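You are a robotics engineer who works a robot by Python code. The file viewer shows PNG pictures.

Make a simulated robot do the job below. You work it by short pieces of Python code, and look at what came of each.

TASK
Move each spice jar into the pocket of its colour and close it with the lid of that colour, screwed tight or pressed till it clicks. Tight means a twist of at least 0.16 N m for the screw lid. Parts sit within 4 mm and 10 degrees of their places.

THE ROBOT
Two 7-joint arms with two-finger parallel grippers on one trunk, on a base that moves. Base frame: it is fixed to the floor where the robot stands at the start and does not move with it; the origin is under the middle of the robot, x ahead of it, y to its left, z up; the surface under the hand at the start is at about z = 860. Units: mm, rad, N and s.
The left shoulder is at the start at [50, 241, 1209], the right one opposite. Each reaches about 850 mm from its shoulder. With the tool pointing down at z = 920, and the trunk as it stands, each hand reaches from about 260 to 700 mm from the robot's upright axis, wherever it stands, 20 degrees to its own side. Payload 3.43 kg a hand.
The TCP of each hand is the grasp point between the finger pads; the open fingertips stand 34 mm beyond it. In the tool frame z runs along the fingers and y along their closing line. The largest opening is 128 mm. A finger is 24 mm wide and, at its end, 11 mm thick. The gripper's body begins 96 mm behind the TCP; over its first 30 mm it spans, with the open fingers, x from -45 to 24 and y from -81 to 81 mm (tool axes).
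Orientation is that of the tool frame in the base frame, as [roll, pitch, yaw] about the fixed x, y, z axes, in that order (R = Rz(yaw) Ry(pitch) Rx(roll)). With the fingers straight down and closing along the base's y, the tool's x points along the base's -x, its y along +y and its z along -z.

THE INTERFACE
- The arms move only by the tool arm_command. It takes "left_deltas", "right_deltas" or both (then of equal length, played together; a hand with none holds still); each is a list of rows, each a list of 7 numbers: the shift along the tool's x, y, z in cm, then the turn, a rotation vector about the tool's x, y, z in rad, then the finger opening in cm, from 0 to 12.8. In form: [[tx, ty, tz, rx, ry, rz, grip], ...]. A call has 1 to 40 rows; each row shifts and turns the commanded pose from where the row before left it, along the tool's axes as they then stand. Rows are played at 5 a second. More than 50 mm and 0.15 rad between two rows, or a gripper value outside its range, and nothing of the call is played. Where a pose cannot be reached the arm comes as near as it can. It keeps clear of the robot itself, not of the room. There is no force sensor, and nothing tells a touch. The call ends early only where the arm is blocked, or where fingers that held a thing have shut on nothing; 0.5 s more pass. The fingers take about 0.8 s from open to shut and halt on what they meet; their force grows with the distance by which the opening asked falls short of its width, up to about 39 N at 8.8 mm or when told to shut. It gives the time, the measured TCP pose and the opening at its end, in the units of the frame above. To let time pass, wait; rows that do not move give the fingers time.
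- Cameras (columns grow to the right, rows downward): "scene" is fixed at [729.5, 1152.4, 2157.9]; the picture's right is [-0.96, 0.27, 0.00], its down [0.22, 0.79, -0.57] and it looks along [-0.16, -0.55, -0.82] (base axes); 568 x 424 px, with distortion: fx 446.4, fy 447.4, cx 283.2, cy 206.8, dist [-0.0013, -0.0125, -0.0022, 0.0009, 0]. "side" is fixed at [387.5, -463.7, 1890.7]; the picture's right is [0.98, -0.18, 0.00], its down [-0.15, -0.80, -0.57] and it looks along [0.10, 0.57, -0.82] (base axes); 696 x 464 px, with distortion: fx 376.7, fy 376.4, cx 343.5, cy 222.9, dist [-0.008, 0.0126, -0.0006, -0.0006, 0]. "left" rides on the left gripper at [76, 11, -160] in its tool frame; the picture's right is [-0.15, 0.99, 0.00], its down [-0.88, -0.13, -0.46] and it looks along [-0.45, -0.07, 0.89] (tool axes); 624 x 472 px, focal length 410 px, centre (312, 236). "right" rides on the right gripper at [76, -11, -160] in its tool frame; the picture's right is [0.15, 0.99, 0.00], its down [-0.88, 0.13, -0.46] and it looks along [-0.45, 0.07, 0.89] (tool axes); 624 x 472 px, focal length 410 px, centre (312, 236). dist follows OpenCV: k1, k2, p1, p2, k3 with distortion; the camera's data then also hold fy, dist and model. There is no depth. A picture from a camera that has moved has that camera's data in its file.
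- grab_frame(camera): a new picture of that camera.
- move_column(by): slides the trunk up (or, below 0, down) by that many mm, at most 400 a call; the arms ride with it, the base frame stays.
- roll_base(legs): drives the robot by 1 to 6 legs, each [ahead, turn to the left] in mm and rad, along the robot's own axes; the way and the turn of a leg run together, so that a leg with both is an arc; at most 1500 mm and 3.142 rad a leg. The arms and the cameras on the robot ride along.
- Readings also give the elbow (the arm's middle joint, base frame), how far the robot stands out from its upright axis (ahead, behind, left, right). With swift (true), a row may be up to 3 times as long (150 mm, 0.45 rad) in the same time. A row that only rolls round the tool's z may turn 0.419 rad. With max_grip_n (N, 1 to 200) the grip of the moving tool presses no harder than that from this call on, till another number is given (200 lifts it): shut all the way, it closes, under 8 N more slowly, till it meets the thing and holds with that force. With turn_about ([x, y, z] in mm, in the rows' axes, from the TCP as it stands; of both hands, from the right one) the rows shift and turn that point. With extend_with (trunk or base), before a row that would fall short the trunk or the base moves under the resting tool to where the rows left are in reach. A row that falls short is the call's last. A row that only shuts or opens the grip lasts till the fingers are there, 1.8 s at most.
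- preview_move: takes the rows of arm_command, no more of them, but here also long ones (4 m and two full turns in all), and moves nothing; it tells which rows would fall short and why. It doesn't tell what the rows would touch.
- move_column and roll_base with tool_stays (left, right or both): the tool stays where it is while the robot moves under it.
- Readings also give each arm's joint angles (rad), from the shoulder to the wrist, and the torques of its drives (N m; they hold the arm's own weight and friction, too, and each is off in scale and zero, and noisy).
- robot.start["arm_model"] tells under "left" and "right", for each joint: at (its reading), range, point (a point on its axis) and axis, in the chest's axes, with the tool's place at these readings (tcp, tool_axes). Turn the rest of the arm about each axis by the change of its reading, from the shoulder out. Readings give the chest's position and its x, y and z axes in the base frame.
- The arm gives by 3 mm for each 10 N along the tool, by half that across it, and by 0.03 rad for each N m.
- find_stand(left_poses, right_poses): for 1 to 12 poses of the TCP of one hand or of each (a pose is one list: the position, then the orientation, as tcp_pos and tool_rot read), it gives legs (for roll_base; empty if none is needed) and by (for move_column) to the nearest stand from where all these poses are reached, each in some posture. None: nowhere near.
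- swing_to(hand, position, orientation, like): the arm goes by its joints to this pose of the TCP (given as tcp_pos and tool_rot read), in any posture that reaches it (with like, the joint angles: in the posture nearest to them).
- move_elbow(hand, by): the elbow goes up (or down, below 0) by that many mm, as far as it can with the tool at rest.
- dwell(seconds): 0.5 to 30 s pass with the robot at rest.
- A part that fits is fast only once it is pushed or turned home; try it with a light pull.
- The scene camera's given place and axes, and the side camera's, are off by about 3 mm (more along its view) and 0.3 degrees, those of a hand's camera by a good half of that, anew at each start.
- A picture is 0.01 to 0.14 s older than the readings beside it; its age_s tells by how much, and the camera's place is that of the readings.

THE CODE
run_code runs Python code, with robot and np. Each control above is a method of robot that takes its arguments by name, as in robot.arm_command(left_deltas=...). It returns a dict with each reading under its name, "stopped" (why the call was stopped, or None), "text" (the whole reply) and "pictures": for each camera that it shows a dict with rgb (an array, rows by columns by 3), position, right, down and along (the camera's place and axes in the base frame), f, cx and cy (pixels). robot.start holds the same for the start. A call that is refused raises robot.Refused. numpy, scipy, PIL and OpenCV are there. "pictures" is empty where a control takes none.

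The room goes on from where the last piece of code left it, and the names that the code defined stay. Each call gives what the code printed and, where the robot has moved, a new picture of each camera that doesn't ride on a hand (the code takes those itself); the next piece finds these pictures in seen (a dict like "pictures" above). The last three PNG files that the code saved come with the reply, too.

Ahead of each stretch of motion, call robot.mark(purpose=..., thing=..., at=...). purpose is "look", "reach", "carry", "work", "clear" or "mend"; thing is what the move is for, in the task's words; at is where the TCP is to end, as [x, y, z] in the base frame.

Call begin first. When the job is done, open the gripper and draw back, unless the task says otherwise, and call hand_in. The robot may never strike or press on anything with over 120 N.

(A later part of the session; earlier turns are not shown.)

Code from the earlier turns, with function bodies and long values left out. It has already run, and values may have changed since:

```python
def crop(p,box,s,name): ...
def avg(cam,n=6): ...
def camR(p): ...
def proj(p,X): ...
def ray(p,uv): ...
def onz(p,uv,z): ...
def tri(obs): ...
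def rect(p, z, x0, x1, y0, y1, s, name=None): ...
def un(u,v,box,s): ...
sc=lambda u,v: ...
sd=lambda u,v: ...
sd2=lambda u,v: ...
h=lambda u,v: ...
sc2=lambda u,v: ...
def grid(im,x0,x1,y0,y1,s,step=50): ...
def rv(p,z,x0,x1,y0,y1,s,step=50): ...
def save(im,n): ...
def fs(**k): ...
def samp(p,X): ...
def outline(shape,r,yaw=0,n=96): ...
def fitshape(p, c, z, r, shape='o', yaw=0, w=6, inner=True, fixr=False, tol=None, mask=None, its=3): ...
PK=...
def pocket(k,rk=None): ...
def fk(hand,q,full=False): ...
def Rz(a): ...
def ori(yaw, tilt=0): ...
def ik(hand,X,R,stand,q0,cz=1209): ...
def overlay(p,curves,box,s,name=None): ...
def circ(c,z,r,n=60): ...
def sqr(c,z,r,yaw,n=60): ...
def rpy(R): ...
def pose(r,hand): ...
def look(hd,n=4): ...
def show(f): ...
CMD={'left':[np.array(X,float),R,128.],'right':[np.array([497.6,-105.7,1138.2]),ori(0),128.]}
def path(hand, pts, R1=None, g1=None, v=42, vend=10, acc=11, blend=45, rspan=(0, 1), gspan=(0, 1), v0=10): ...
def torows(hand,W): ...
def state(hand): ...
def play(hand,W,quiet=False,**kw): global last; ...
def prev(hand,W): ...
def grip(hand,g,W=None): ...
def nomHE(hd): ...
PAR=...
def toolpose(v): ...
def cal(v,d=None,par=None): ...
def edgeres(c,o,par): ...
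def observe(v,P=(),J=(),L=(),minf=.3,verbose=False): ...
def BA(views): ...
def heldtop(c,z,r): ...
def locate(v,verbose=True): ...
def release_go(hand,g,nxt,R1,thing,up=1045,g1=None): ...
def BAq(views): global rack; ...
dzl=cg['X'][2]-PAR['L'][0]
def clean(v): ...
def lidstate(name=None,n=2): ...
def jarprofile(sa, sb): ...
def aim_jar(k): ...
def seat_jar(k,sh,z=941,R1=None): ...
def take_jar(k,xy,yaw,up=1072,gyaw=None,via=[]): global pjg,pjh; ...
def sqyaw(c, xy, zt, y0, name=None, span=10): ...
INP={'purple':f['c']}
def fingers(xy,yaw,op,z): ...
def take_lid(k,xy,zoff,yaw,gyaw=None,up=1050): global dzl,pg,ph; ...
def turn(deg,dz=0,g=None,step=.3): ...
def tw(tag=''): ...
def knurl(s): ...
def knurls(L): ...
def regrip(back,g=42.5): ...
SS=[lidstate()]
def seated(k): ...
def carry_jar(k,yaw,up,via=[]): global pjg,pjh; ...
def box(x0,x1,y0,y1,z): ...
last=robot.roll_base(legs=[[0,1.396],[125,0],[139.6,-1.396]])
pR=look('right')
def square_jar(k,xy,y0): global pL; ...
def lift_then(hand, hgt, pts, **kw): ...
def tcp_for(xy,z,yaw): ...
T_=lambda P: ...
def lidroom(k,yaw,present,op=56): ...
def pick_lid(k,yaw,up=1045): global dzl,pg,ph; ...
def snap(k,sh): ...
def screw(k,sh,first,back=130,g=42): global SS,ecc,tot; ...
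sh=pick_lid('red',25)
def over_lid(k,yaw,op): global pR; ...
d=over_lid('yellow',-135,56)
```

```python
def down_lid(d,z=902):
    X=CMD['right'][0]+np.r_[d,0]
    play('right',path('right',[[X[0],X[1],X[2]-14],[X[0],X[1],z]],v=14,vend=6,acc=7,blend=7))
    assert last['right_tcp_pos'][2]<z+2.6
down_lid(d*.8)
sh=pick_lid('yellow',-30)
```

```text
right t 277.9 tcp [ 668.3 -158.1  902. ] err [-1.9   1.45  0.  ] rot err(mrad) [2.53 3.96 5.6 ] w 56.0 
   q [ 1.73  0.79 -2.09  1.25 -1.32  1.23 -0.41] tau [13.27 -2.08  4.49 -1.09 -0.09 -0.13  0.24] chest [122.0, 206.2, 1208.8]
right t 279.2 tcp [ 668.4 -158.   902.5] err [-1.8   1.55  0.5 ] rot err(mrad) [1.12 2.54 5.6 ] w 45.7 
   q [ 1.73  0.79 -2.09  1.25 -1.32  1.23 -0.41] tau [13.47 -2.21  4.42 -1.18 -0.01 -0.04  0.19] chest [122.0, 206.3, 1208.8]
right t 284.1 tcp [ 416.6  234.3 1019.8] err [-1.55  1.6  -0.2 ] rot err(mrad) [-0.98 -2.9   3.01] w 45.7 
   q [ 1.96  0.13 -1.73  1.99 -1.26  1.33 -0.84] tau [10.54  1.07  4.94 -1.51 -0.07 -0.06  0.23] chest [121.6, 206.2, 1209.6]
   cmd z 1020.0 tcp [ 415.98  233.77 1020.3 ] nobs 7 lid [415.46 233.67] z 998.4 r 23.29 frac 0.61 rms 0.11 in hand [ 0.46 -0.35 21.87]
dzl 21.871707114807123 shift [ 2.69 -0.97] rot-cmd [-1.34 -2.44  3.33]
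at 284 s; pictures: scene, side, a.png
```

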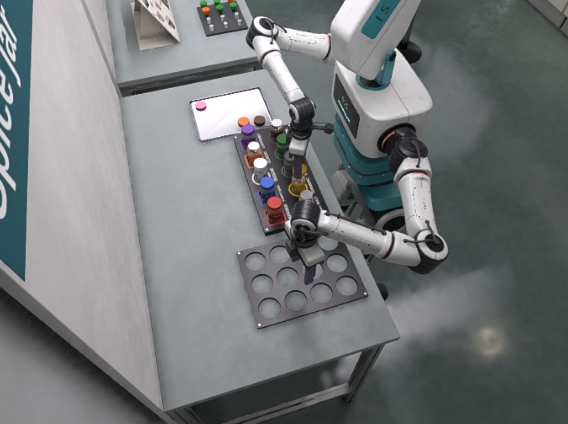

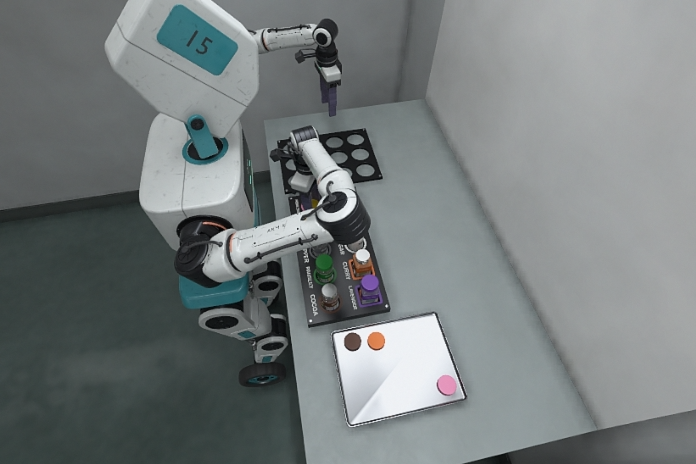

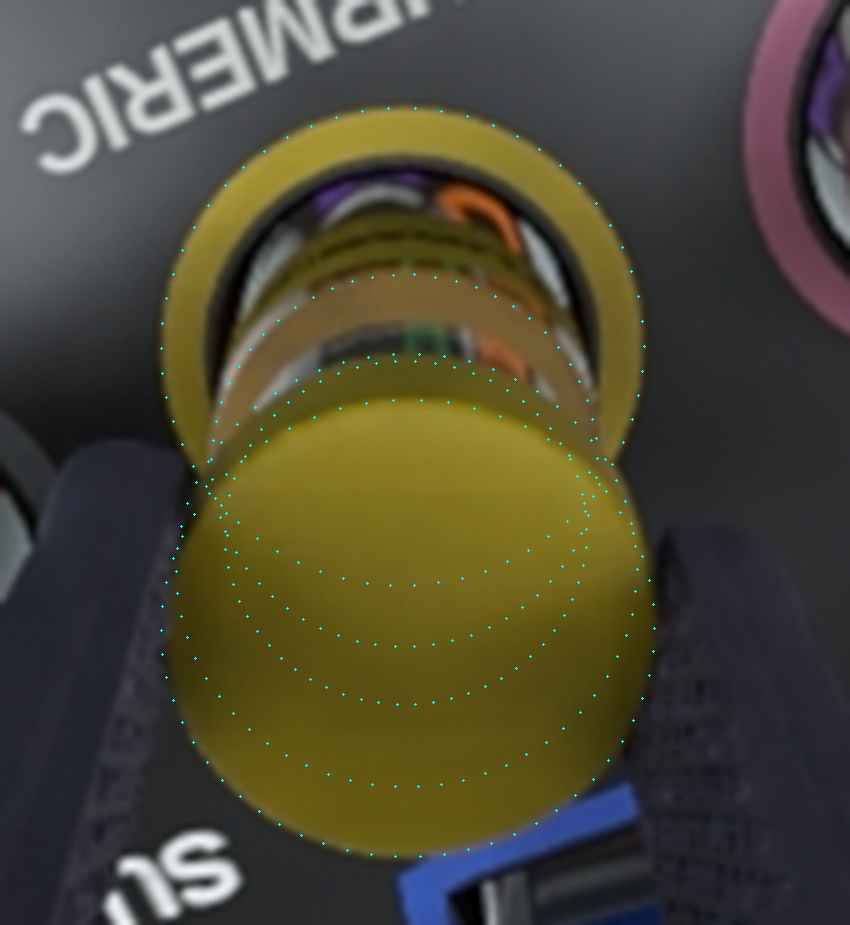

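```python
snap('yellow',sh-[.4,.2])
release_go('right',54,np.r_[PAR['Lpink']+[0,0],940],ori(-33),('yellow lid','pink lid'),up=1045)
d=over_lid('pink',-33,54);print(d)
```

```text
right t 286.3 tcp [419.1 231.8 988.5] err [-1.34  0.27 12.73] rot err(mrad) [-1.98 -4.63  3.01] w 45.7 
   q [ 1.91  0.11 -1.8   1.99 -1.33  1.27 -0.82] tau [ 2.74 -2.79 -2.39  0.57 -0.25 -0.7   0.23] chest [119.8, 205.0, 1209.6]
   cmd z 975.8 tcp [418.53 232.85 988.25] nobs 6 lid [418.02 232.78] z 966.4 r 23.31 frac 0.64 rms 0.11 in hand [ 0.51 -0.32 21.87]
   cmd z 994.3 tcp [417.55 232.72 993.91] nobs 5 lid [417.04 232.71] z 972.0 r 23.30 frac 0.57 rms 0.10 in hand [ 0.48 -0.28 21.87]
   hand rose 5.7, jar fell behind by 0.0 mm [10.7  9.   7.8  7.6  8.1  9.5 11.3 13.2 15.1 16.8 18.3 19.5 20.5 21.3]
right t 293.7 tcp [ 678.7 -301.6  940.8] err [-0.    1.18  0.8 ] rot err(mrad) [ 1.88 -0.03  1.37] w 53.5 
   q [ 1.64  0.88 -1.86  0.84 -1.38  1.42 -2.63] tau [13.25 -1.45  3.53 -0.93 -0.04 -0.14  0.17] chest [121.6, 207.2, 1209.2]
[ 679.07 -302.31] z 880.4 r 23.19 frac 0.71 rms 0.11 [ 678.7  -302.78] tcp [ 678.   -301.16  940.12] w 53.5
[ 1.07 -1.15]
at 294 s; pictures: scene, side, b.png, a.png
```

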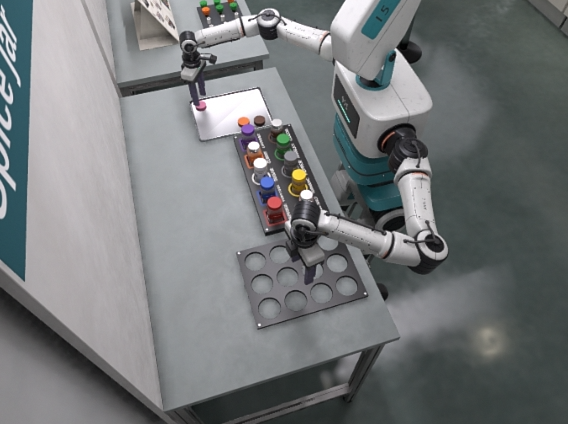

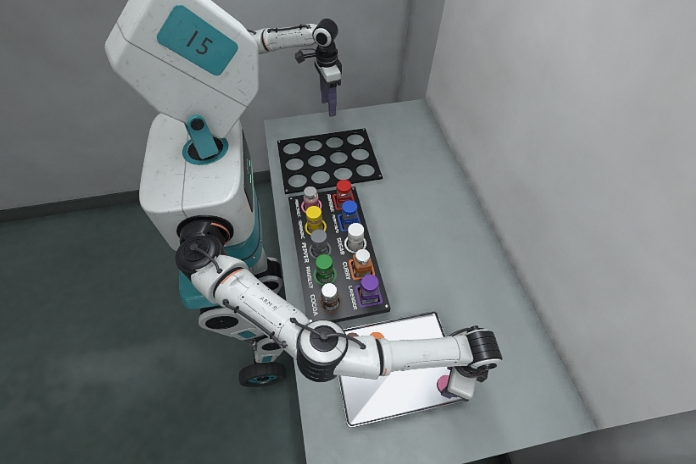

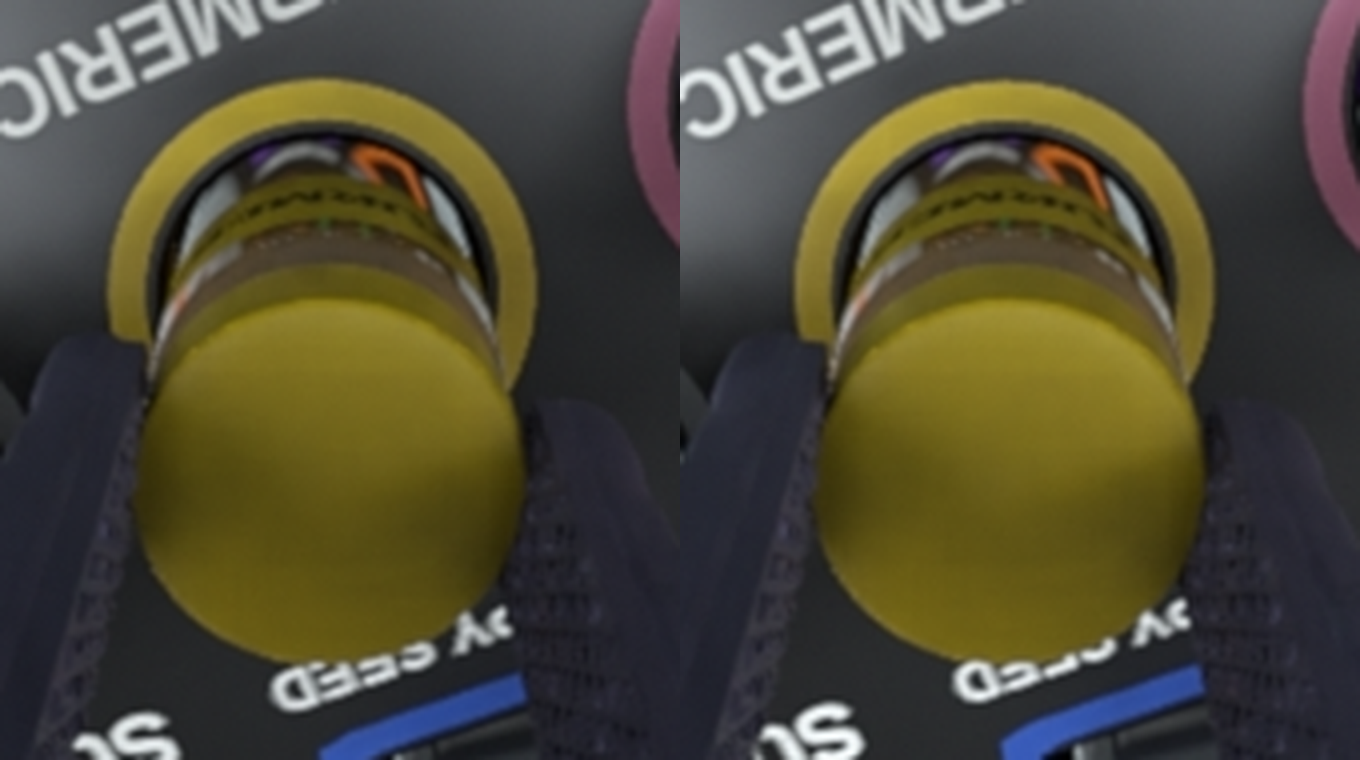

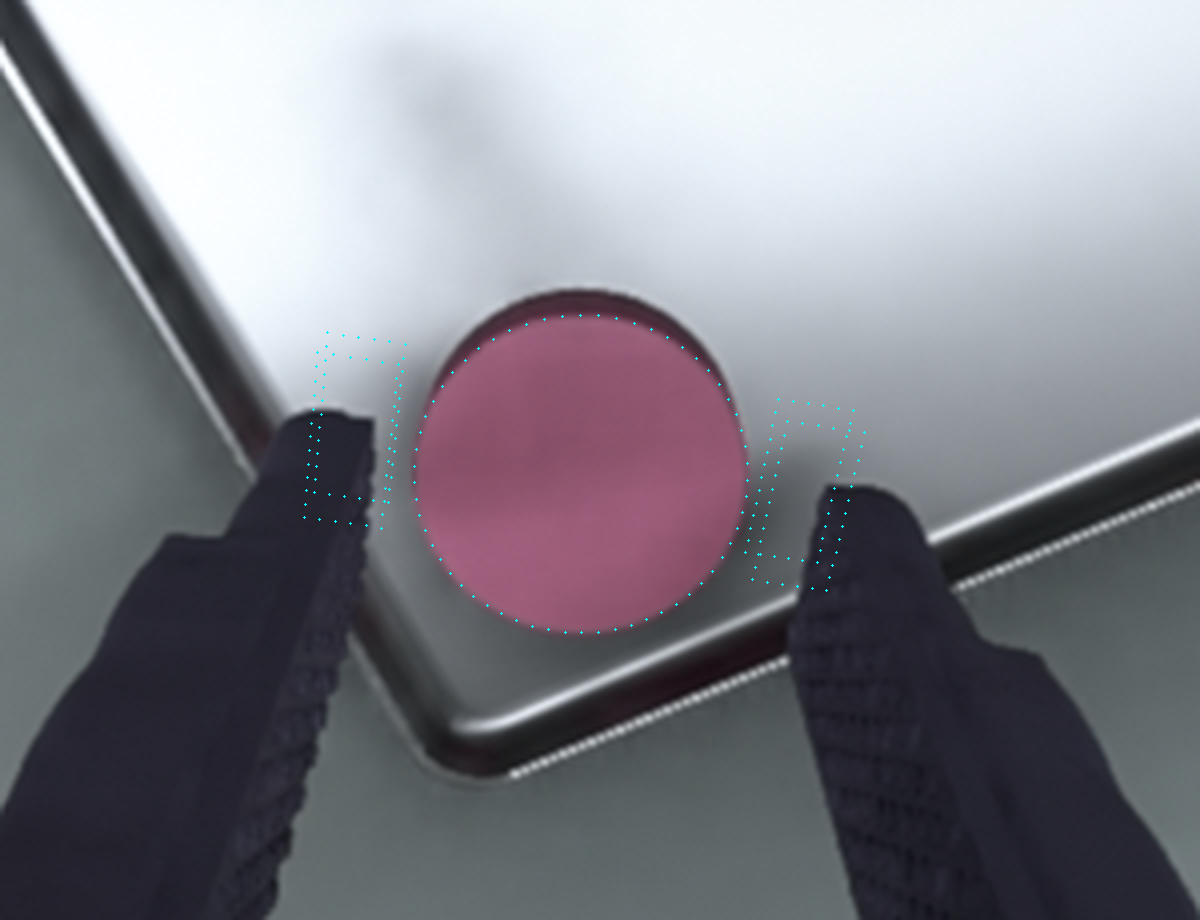

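```python
lid0=np.array([-2.5,0,0])
def lidstate(name=None,n=2):
    v=look('right',n);observe(v,P=PK);c=clean(v)
    f=fitshape(c,c['X']+c['R']@lid0,c['X'][2]-dzl,23.2,w=2.5,tol=.25)
    print('   cmd z %.1f'%CMD['right'][0][2],'tcp',c['X'],'nobs',len(v['obs']),'lid',show(f),'in hand',None if f is None else c['R'].T@(np.r_[f['c'],f['z']]-c['X']))
    return v,c,f
down_lid(d*.8+2.5*ori(-33)[:2,0],z=902.5)
sh=pick_lid('pink',-10)
```

```text
right t 294.8 tcp [ 676.2 -301.   902.6] err [-1.27  1.34  0.1 ] rot err(mrad) [ 1.88 -0.03  1.37] w 53.5 
   q [ 1.56  0.87 -1.86  0.82 -1.37  1.35 -2.64] tau [14.05 -0.77  3.64 -1.02 -0.08 -0.07  0.3 ] chest [121.6, 207.1, 1209.2]
right t 296.0 tcp [ 676.2 -301.5  902.9] err [-1.27  0.84  0.4 ] rot err(mrad) [ 0.79 -1.71  1.37] w 45.6 
   q [ 1.56  0.87 -1.86  0.82 -1.37  1.35 -2.64] tau [13.49 -1.13  3.52 -1.29  0.01  0.03  0.25] chest [121.6, 207.2, 1209.2]
right t 301.6 tcp [ 416.4  321.7 1019.5] err [-0.88  1.58 -0.5 ] rot err(mrad) [ 0.58 -0.1   4.94] w 45.6 
   q [ 1.92 -0.15 -1.7   1.7  -1.24  1.36 -1.19] tau [10.22  2.12  4.69 -1.23 -0.12 -0.15  0.25] chest [121.6, 207.1, 1209.2]
   cmd z 1020.0 tcp [ 414.75  321.24 1019.55] nobs 5 lid [417.68 320.68] z 997.4 r 23.45 frac 0.51 rms 0.09 in hand [-2.95 -0.06 22.19]
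dzl 22.186523246721322 shift [-0.4  -0.56] rot-cmd [ 0.05 -1.41  3.18]
at 302 s; pictures: scene, side, a.png
```

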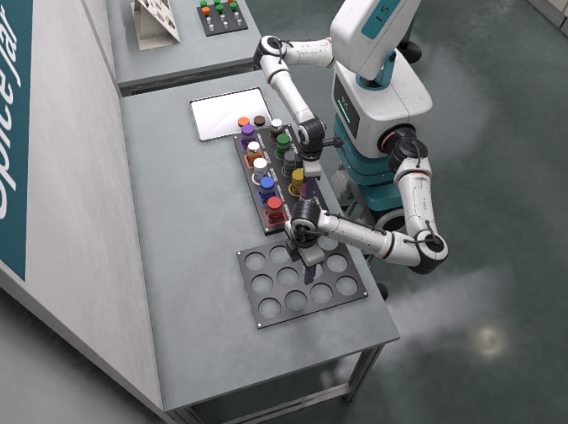

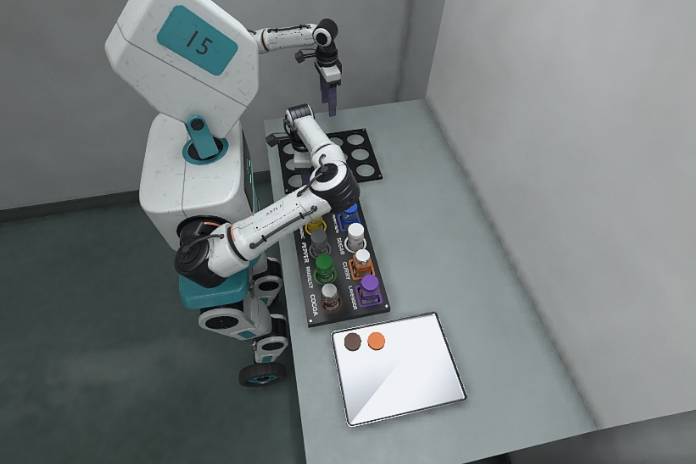

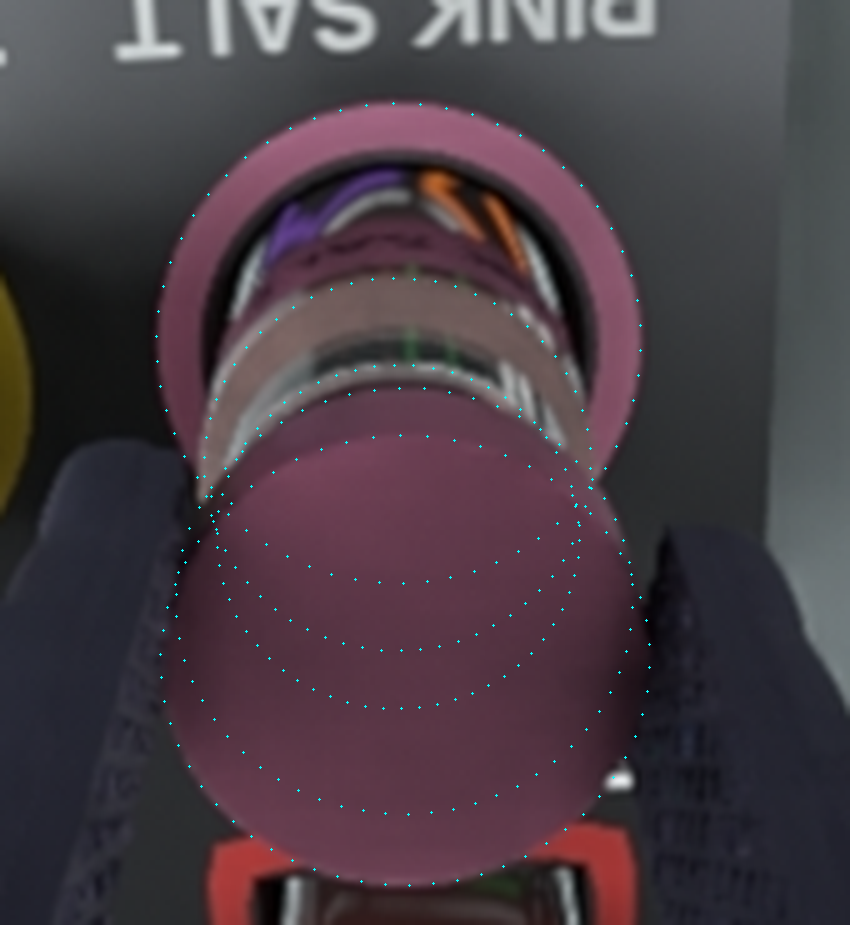

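```python
snap('pink',sh-[.3,0])
lid0=np.zeros(3)
release_go('right',57,np.r_[PAR['Lorange']+[1,-1],901.7],ori(-50),('pink lid','orange lid'),up=1045)
assert last['right_tcp_pos'][2]<904.5
sh=pick_lid('orange',40)
```

```text
right t 303.7 tcp [414.  320.4 989.5] err [-2.57  0.84 13.41] rot err(mrad) [ 1.4  -1.26  3.94] w 45.6 
   q [ 1.87 -0.16 -1.75  1.7  -1.3   1.31 -1.17] tau [ 3.34 -2.84 -2.6   0.41 -0.29 -0.94  0.21] chest [120.3, 205.9, 1209.6]
   cmd z 976.1 tcp [414.42 320.77 988.97] nobs 6 lid [417.4  320.18] z 966.8 r 23.39 frac 0.41 rms 0.12 in hand [-2.96 -0.12 22.2 ]
   cmd z 994.6 tcp [414.46 320.38 994.07] nobs 6 lid [417.41 319.86] z 971.9 r 23.44 frac 0.46 rms 0.11 in hand [-2.97 -0.04 22.19]
   hand rose 5.1, jar fell behind by 0.0 mm [ 8.8  6.6  4.4  3.   4.4  6.8  9.3 11.7 13.7 15.6 17.1 18.4 19.3 20. ]
right t 311.1 tcp [ 528.6 -162.1  903.2] err [-1.3 -0.1  1.5] rot err(mrad) [-1.15 -0.19 -0.93] w 56.6 
   q [ 1.81  1.23 -2.08  1.91 -1.59  1.27 -1.61] tau [ 8.51 -2.69  5.46  0.48 -0.11 -0.13  0.21] chest [122.0, 206.7, 1208.2]
right t 312.1 tcp [ 528.6 -162.1  903.1] err [-1.3 -0.1  1.4] rot err(mrad) [-1.15 -0.19 -0.93] w 46.1 
   q [ 1.81  1.23 -2.08  1.91 -1.59  1.27 -1.61] tau [ 8.79 -2.86  5.03  0.5  -0.07 -0.05  0.15] chest [122.1, 206.7, 1208.2]
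right t 316.2 tcp [ 533.2   59.5 1021.6] err [-1.7  1.   1.6] rot err(mrad) [1.86 0.26 3.46] w 46.1 
   q [ 1.9   0.68 -1.8   1.94 -1.34  1.46 -2.62] tau [11.2  -2.33  5.31 -0.96 -0.16 -0.04  0.26] chest [122.2, 206.2, 1206.9]
   cmd z 1020.0 tcp [ 533.43   58.98 1020.72] nobs 8 lid [533.44  59.2 ] z 998.3 r 23.27 frac 0.71 rms 0.13 in hand [-0.15  0.09 22.46]
dzl 22.455803798962393 shift [ 1.46 -0.7 ] rot-cmd [2.16 1.95 3.01]
at 316 s; pictures: scene, side, b.png, a.png
```

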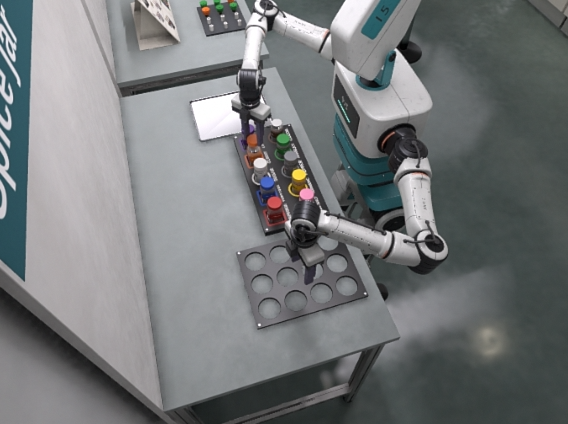

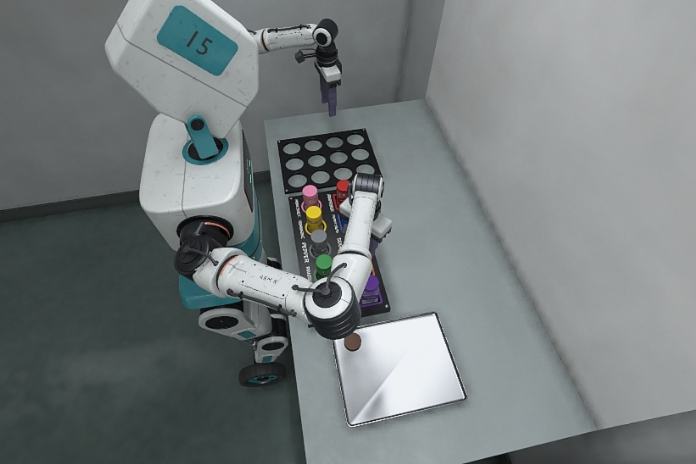

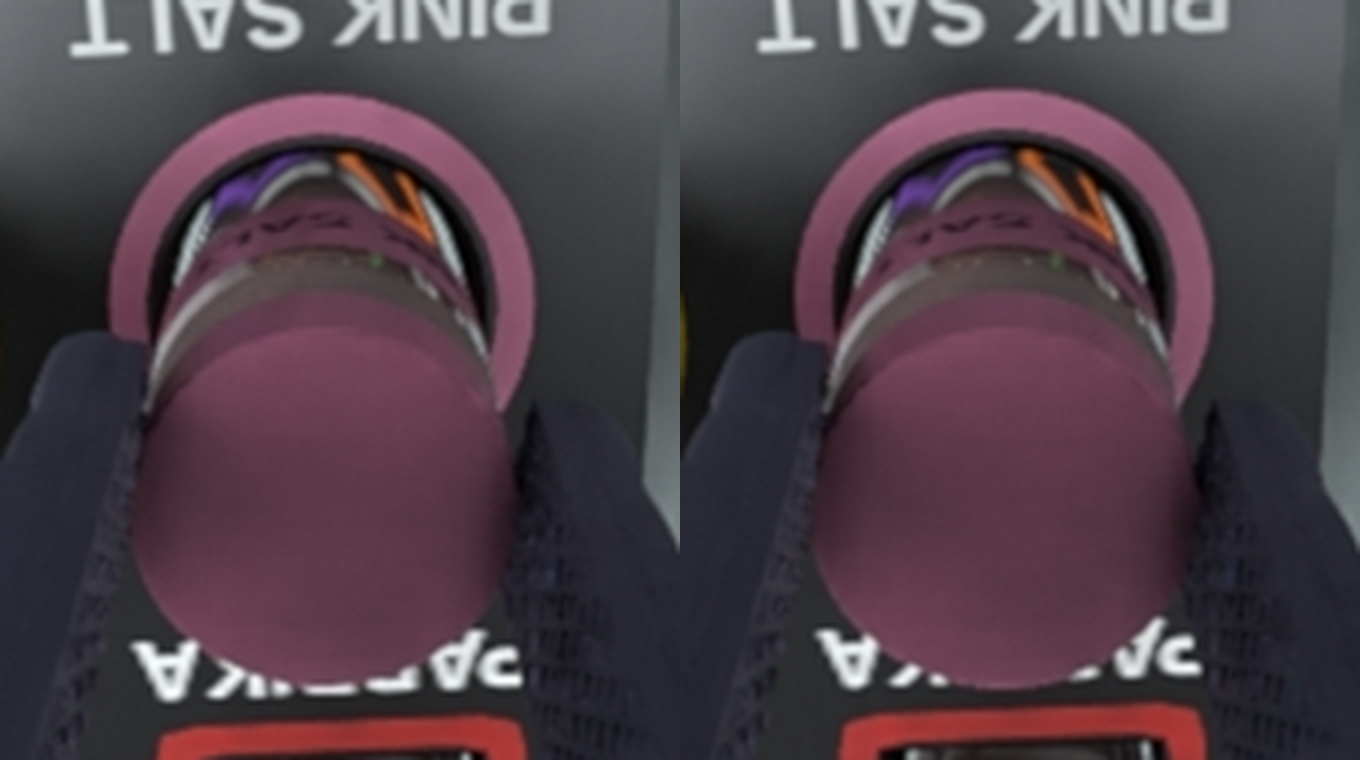

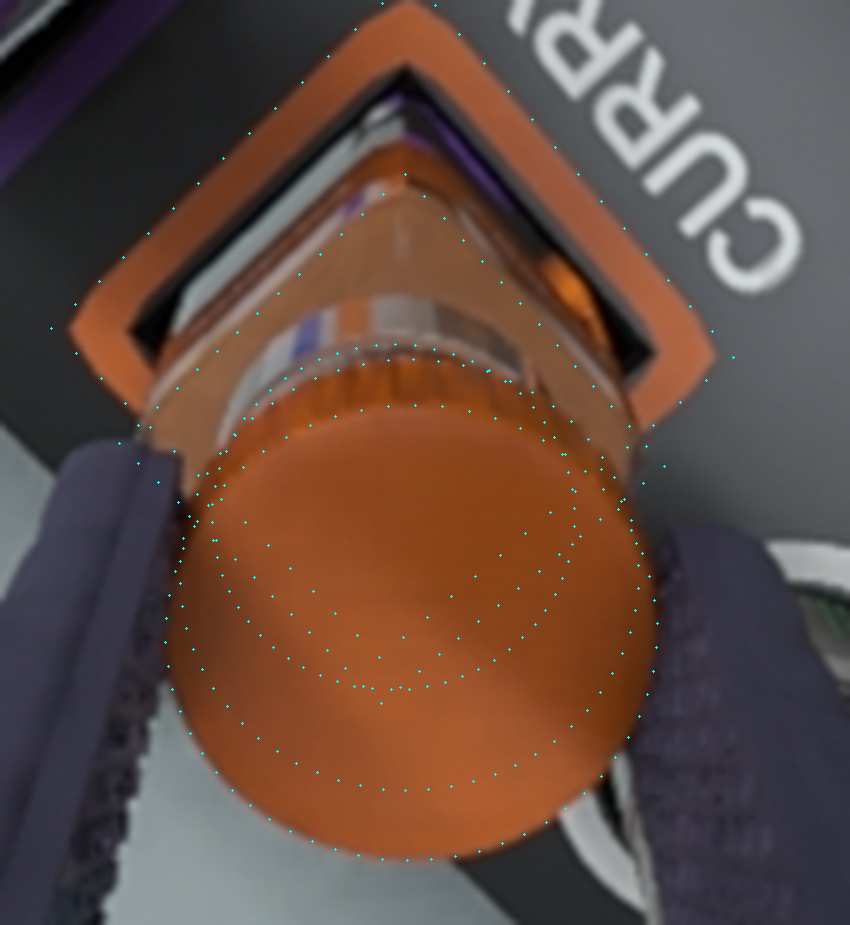

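```python
t7=screw('orange',sh,305,back=100)
for s in [ph]+SS:
    print('brown top',show(fitshape(s[1],pocket('brown'),962.8,19.9,w=3)),pocket('brown'))
```

```text
right t 317.4 tcp [535.6  58.9 991.3] err [-0.76  1.1   2.54] rot err(mrad) [1.86 0.26 3.46] w 46.1 
   q [ 1.84  0.68 -1.83  1.95 -1.41  1.41 -2.62] tau [10.21 -2.54  4.56 -1.22 -0.12 -0.25  0.16] chest [121.8, 206.2, 1207.0]
   cmd z 988.8 tcp [534.77  58.03 990.65] nobs 7 lid [534.65  58.29] z 968.2 r 23.42 frac 0.68 rms 0.10 in hand [-0.08  0.22 22.46]
   305 q7 2.63 tau7 0.31 w 46.2 z 988.2 [10.55 -2.46  3.65 -1.14  0.07  0.02  0.31]
   cmd z 986.6 tcp [534.97  58.7  988.26] nobs 5 lid [534.77  58.93] z 965.8 r 23.25 frac 0.75 rms 0.12 in hand [-0.24  0.09 22.46]
   regrip q7 0.93 tau7 0.18 w 46.2 z 989.4 [11.26 -1.83  5.17 -1.18 -0.2   0.05  0.18]
   372 q7 2.05 tau7 0.67 w 46.2 z 988.8 [11.02 -2.23  3.21 -2.09  0.14 -0.19  0.67]
   cmd z 985.8 tcp [534.95  58.49 988.23] nobs 5 lid [534.54  58.7 ] z 965.8 r 23.19 frac 0.70 rms 0.10 in hand [-0.43  0.14 22.46]
brown top None [424.47 -31.72 885.24]
brown top None [424.47 -31.72 885.24]
brown top [423.87 -31.55] z 962.8 r 19.74 frac 0.32 rms 0.04 [424.47 -31.72 885.24]
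brown top [423.85 -31.54] z 962.8 r 19.64 frac 0.45 rms 0.14 [424.47 -31.72 885.24]
at 326 s; pictures: scene, side, a.png
```

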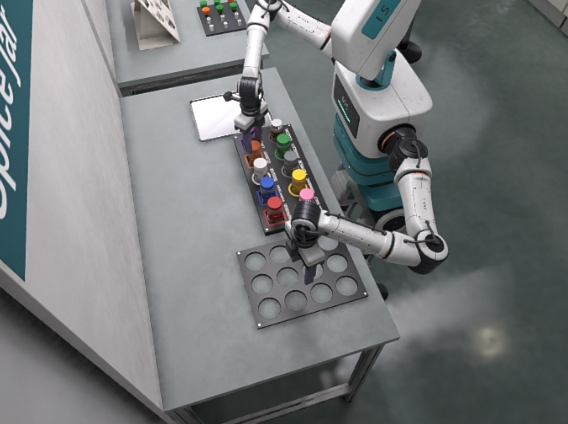

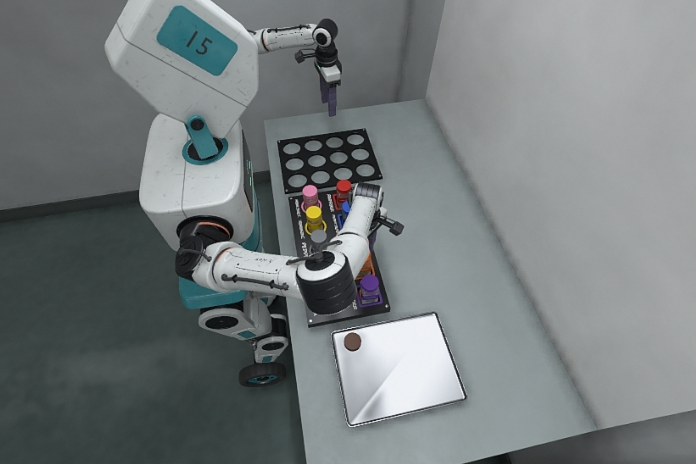

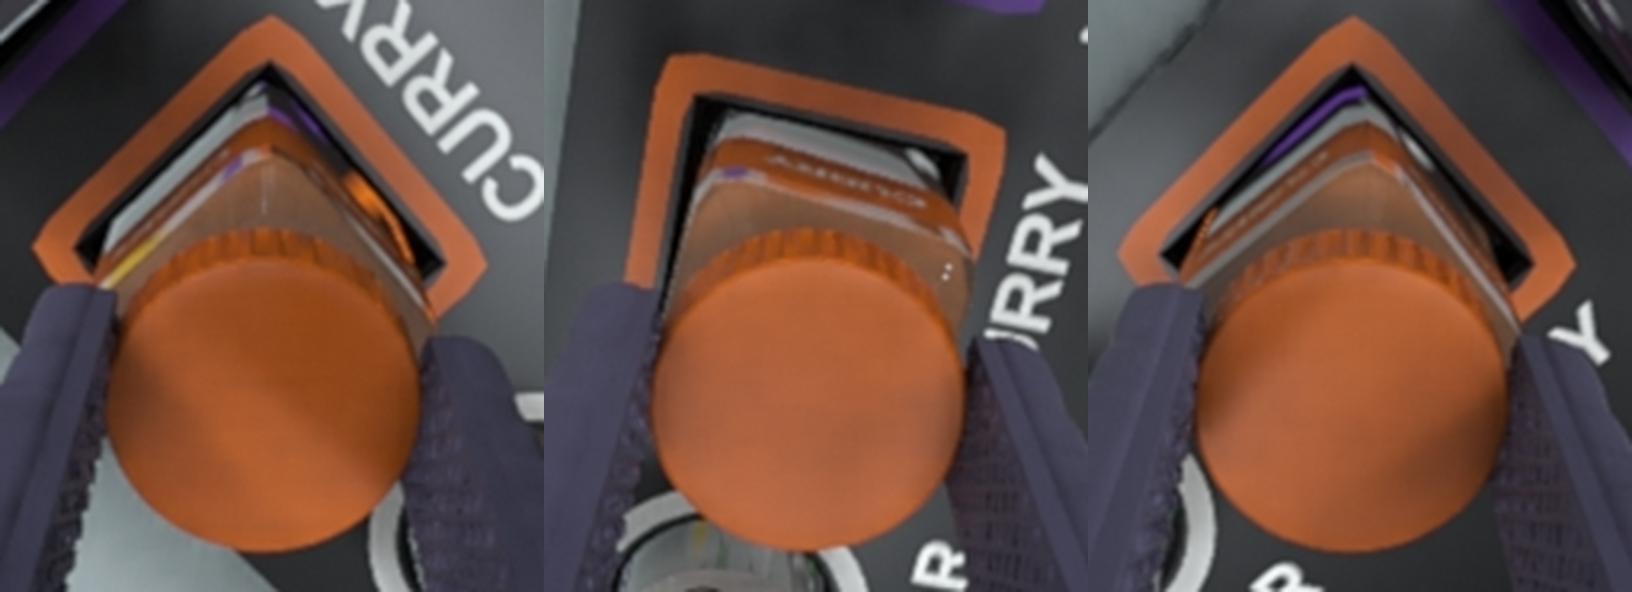

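```python
INP['brown']=np.array([423.9,-31.55])
T1=np.r_[PAR['Lbrown']+[1,-.6],901.2]
r=robot.preview_move(right_deltas=torows('right',[[np.r_[T1[:2],1045],ori(-265),57],[T1,ori(-265),57],[np.r_[INP['brown'],1040],ori(-230),57],[np.r_[INP['brown'],975],ori(-230),57]]));print(r['text'])
assert r['text'].startswith('every row')
release_go('right',57,T1,ori(-265),('orange lid','brown lid'),up=1045)
assert last['right_tcp_pos'][2]<904.5
sh=pick_lid('brown',-230)
```

```text
every row is in reach
right t 329.8 tcp [ 464.7 -152.2  902.4] err [-1.5  -0.37  1.2 ] rot err(mrad) [-0.49  5.57  2.53] w 56.6 
   q [ 1.92  1.37 -2.21  2.15 -1.68  1.29  2.24] tau [ 6.55 -4.27  4.73  0.21 -0.11 -0.06  0.21] chest [121.5, 206.3, 1209.6]
right t 330.8 tcp [ 464.6 -150.3  902.7] err [-1.6   1.53  1.5 ] rot err(mrad) [-0.85 -1.68  3.53] w 46.1 
   q [ 1.92  1.38 -2.21  2.15 -1.68  1.29  2.25] tau [ 6.36 -3.29  4.46  0.27 -0.08  0.01  0.22] chest [121.6, 206.3, 1209.6]
right t 333.9 tcp [ 422.7  -31.4 1021.8] err [-1.2   0.15  1.8 ] rot err(mrad) [ 3.2  -0.7   1.66] w 46.1 
   q [ 2.08  1.13 -1.92  2.41 -1.34  1.49  2.1 ] tau [ 7.33 -3.38  3.85 -0.69 -0.17  0.01  0.23] chest [122.5, 205.8, 1209.1]
   cmd z 1020.0 tcp [ 422.26  -31.53 1021.42] nobs 5 lid [422.01 -31.42] z 999.1 r 23.01 frac 0.61 rms 0.09 in hand [-0.22  0.14 22.28]
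dzl 22.280666918855218 shift [ 1.89 -0.13] rot-cmd [ 1.11 -0.36  2.18]
at 334 s; pictures: scene, side, a.png
```

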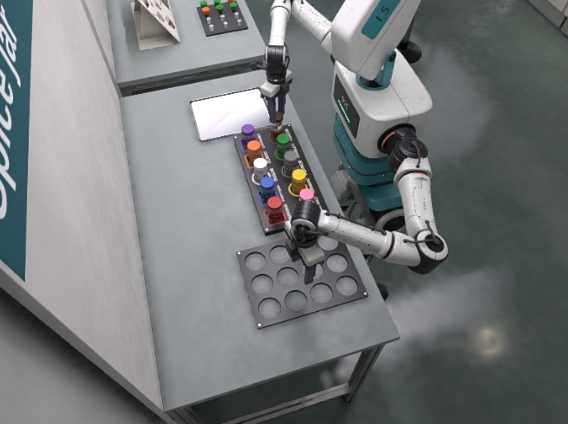

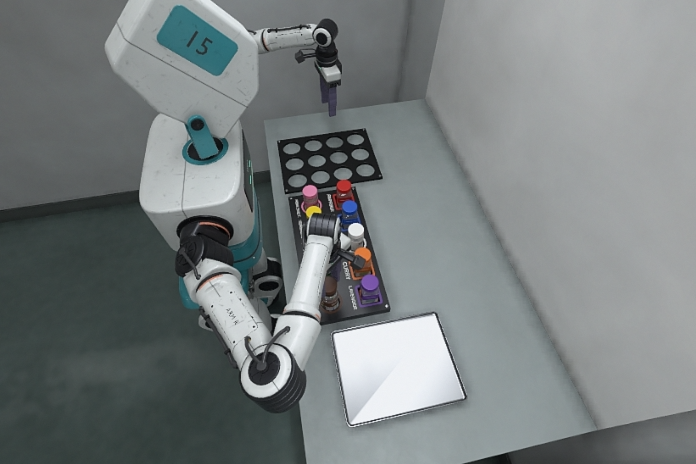

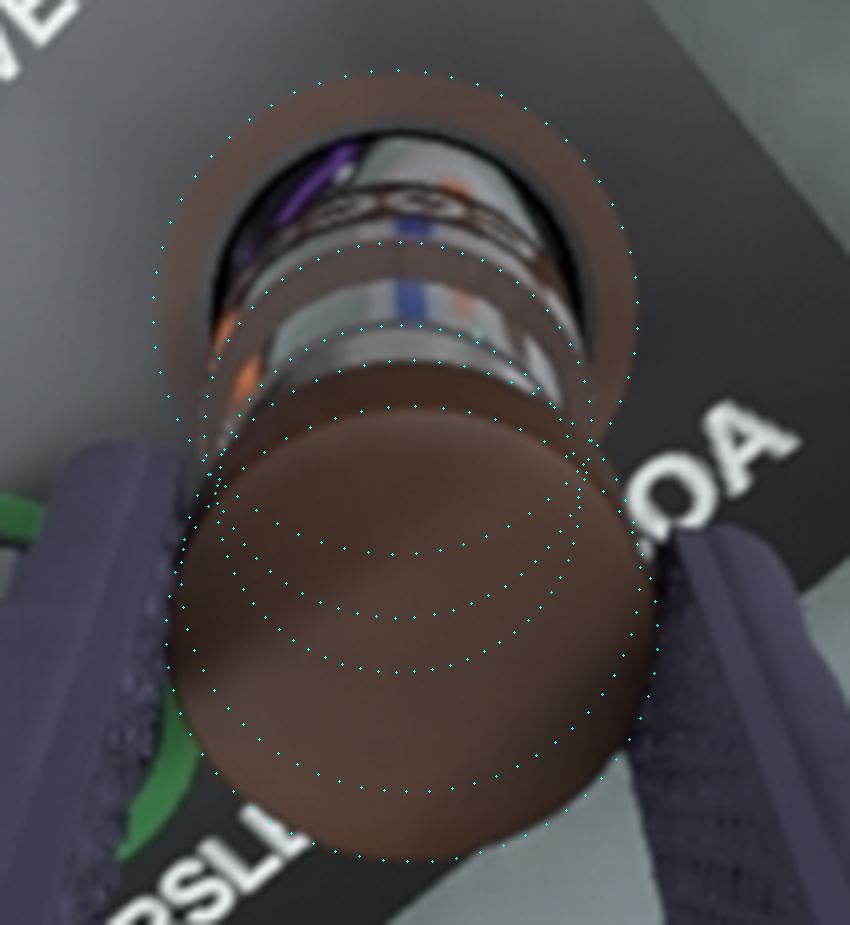

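```python
snap('brown',sh-[.4,0])
X=CMD['right'][0].copy()
robot.mark(purpose='clear',thing='brown lid',at=[480,-190,1140])
play('right',grip('right',62),quiet=True);assert last['right_gripper_width']>56
play('right',path('right',[[X[0],X[1],1075],[480,-190,1140]],R1=ori(-255),g1=100,blend=[45],rspan=(.3,1),gspan=(.35,.9)))
S2=avg('scene',4);D2=avg('side',4);pF=look('right')
for k in PK:
    f=fitshape(S2,pocket(k)[:2]-[5,0],966.5,23.2,w=4);g=fitshape(D2,pocket(k)[:2]+[3,0],966.5,23.2,w=4)
    print(k,pocket(k)[:2],tri([(S2,f['uv']),(D2,g['uv'])])[0] if f and g else None)
crop(S2,(170,70,400,400),4,'a.png');crop(D2,(265,165,435,345),6,'c.png')
```

```text
right t 336.0 tcp [423.4 -31.5 987.7] err [-1.99  0.18 11.52] rot err(mrad) [-2.68 -3.03  2.67] w 46.1 
   q [ 2.01  1.12 -2.    2.42 -1.46  1.41  2.12] tau [ 1.1  -4.56 -1.27 -0.05 -0.38 -1.15  0.19] chest [120.6, 208.0, 1209.7]
   cmd z 976.2 tcp [424.18 -31.59 988.16] nobs 5 lid [423.96 -31.6 ] z 965.9 r 23.02 frac 0.68 rms 0.10 in hand [-0.22  0.21 22.28]
   cmd z 994.7 tcp [424.91 -32.4  995.09] nobs 5 lid [424.58 -32.28] z 972.8 r 23.03 frac 0.71 rms 0.10 in hand [-0.22  0.18 22.28]
   hand rose 6.9, jar fell behind by 0.0 mm [18.5 13.9  8.8  5.1  7.7 12.8 17.9 22.6 26.6 29.8 32.1 33.5 33.9 33.8]
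right t 341.5 tcp [ 477.6 -190.3 1141.2] err [-2.4 -0.3  1.2] rot err(mrad) [ 3.31 -0.76  3.99] w 100.2 
   q [ 2.28  1.35 -1.8   1.92 -1.26  1.94  1.91] tau [ 6.84 -7.75  4.53 -1.25 -0.11 -0.01  0.17] chest [121.4, 206.6, 1208.4]
red [528.98 322.82] [528.39 321.69 968.  ]
blue [530.84 234.78] [530.41 234.02 968.56]
white [532.69 146.73] [532.55 145.38 968.79]
orange [534.55  58.69] [534.33  60.85 972.01]
purple [536.41 -29.36] [541.19 -27.61 972.19]
pink [417.04 320.46] [417.16 319.06 968.59]
yellow [418.9  232.41] [417.63 232.41 968.78]
grey [420.76 144.37] [420.88 142.9  968.47]
green [422.62  56.33] [423.56  55.44 969.13]
brown [424.47 -31.72] [425.17 -32.11 968.81]
at 341 s; pictures: scene, side, b.png, a.png, c.png
```

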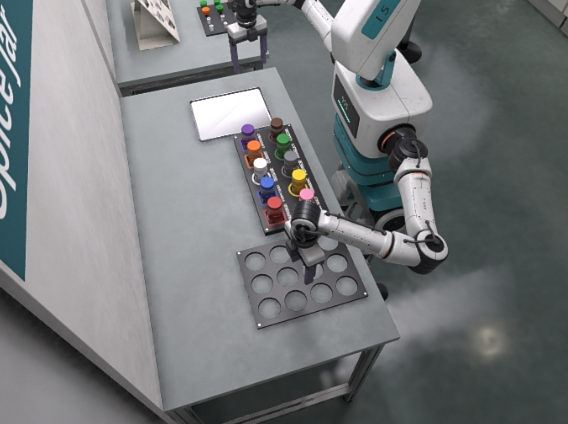

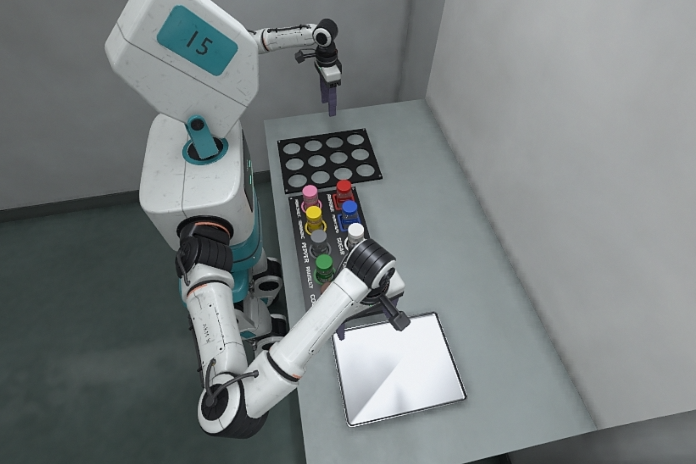

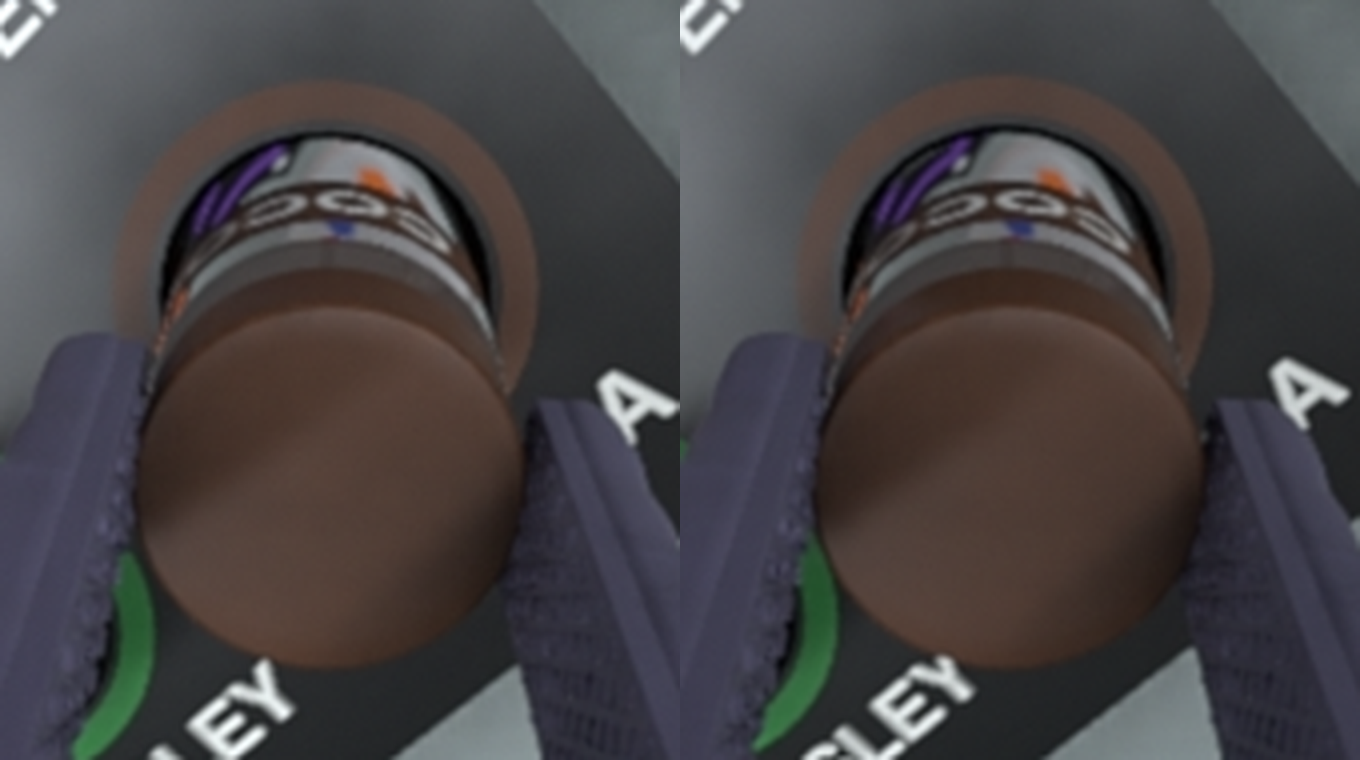

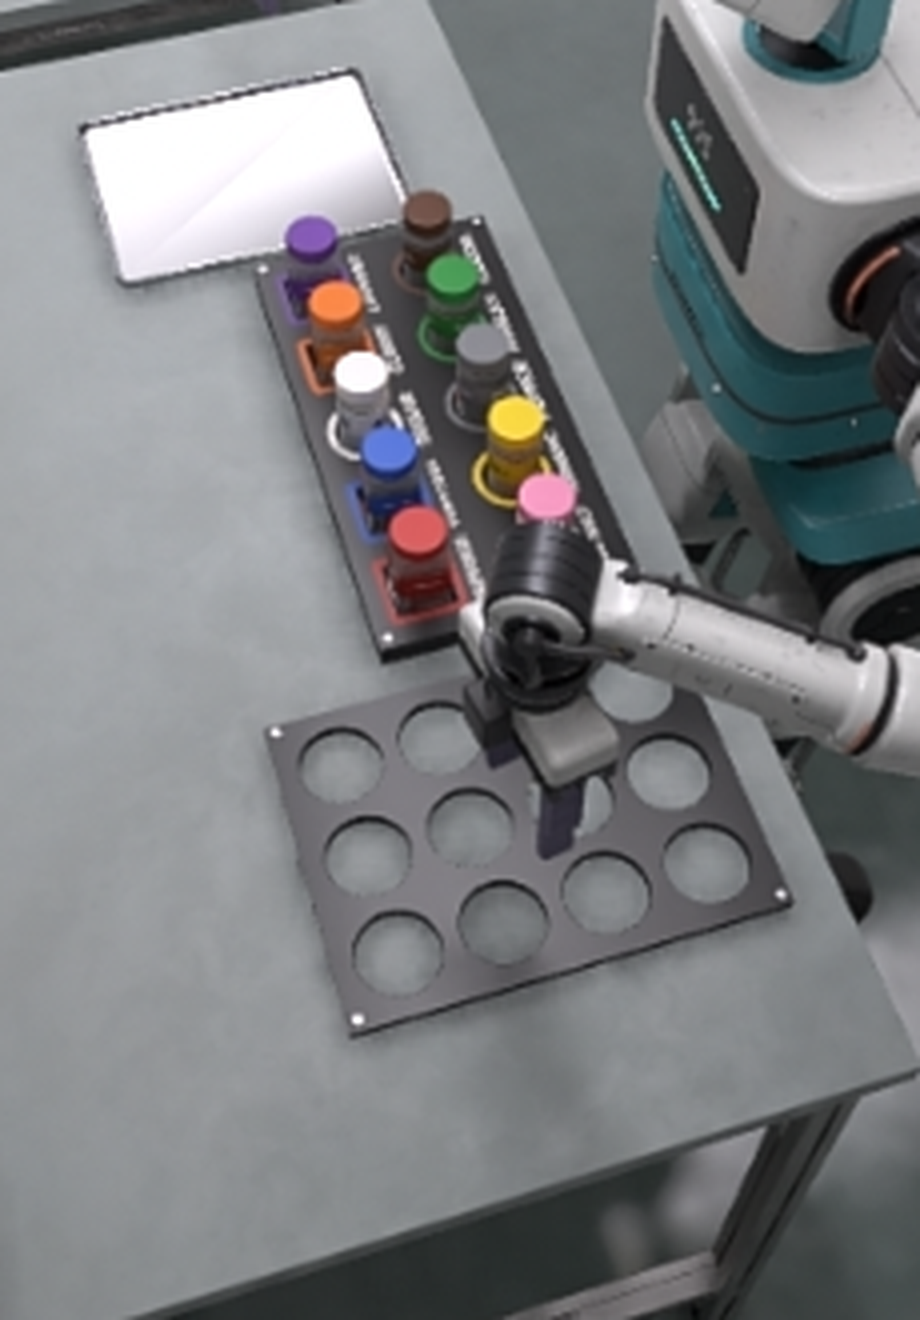

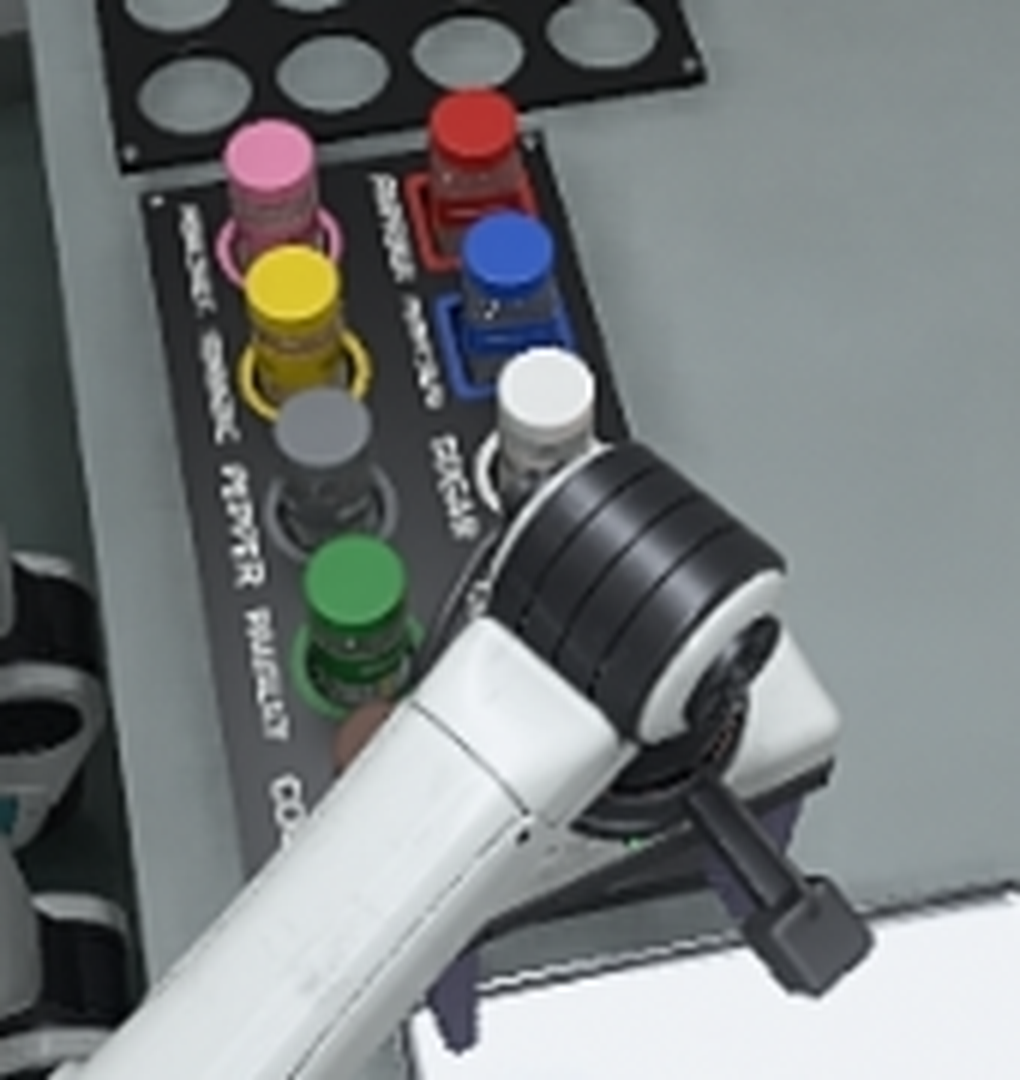

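```python
for k in PK:
    f=fitshape(S2,pocket(k)[:2]-[5,0],966.5,23.2,w=4);print(k,f['c']-pocket(k)[:2],'r %.1f frac %.2f'%(f['r'],f['frac']))
crop(pF,(0,0,624,472),2,'a.png')
```

```text
red [-5.19 -1.3 ] r 23.1 frac 0.90
blue [-5.56 -1.36] r 23.1 frac 0.83
white [-5.51 -2.19] r 23.6 frac 0.92
orange [-5.47 -1.87] r 23.7 frac 0.89
purple [-5.76 -1.37] r 23.5 frac 0.88
pink [-5.31 -2.34] r 23.5 frac 0.80
yellow [-6.91 -1.18] r 23.8 frac 0.86
grey [-5.59 -2.55] r 23.5 frac 0.86
green [-5.24 -2.57] r 23.8 frac 0.89
brown [-6.64 -1.66] r 23.0 frac 0.84
at 341 s; pictures: a.png
```

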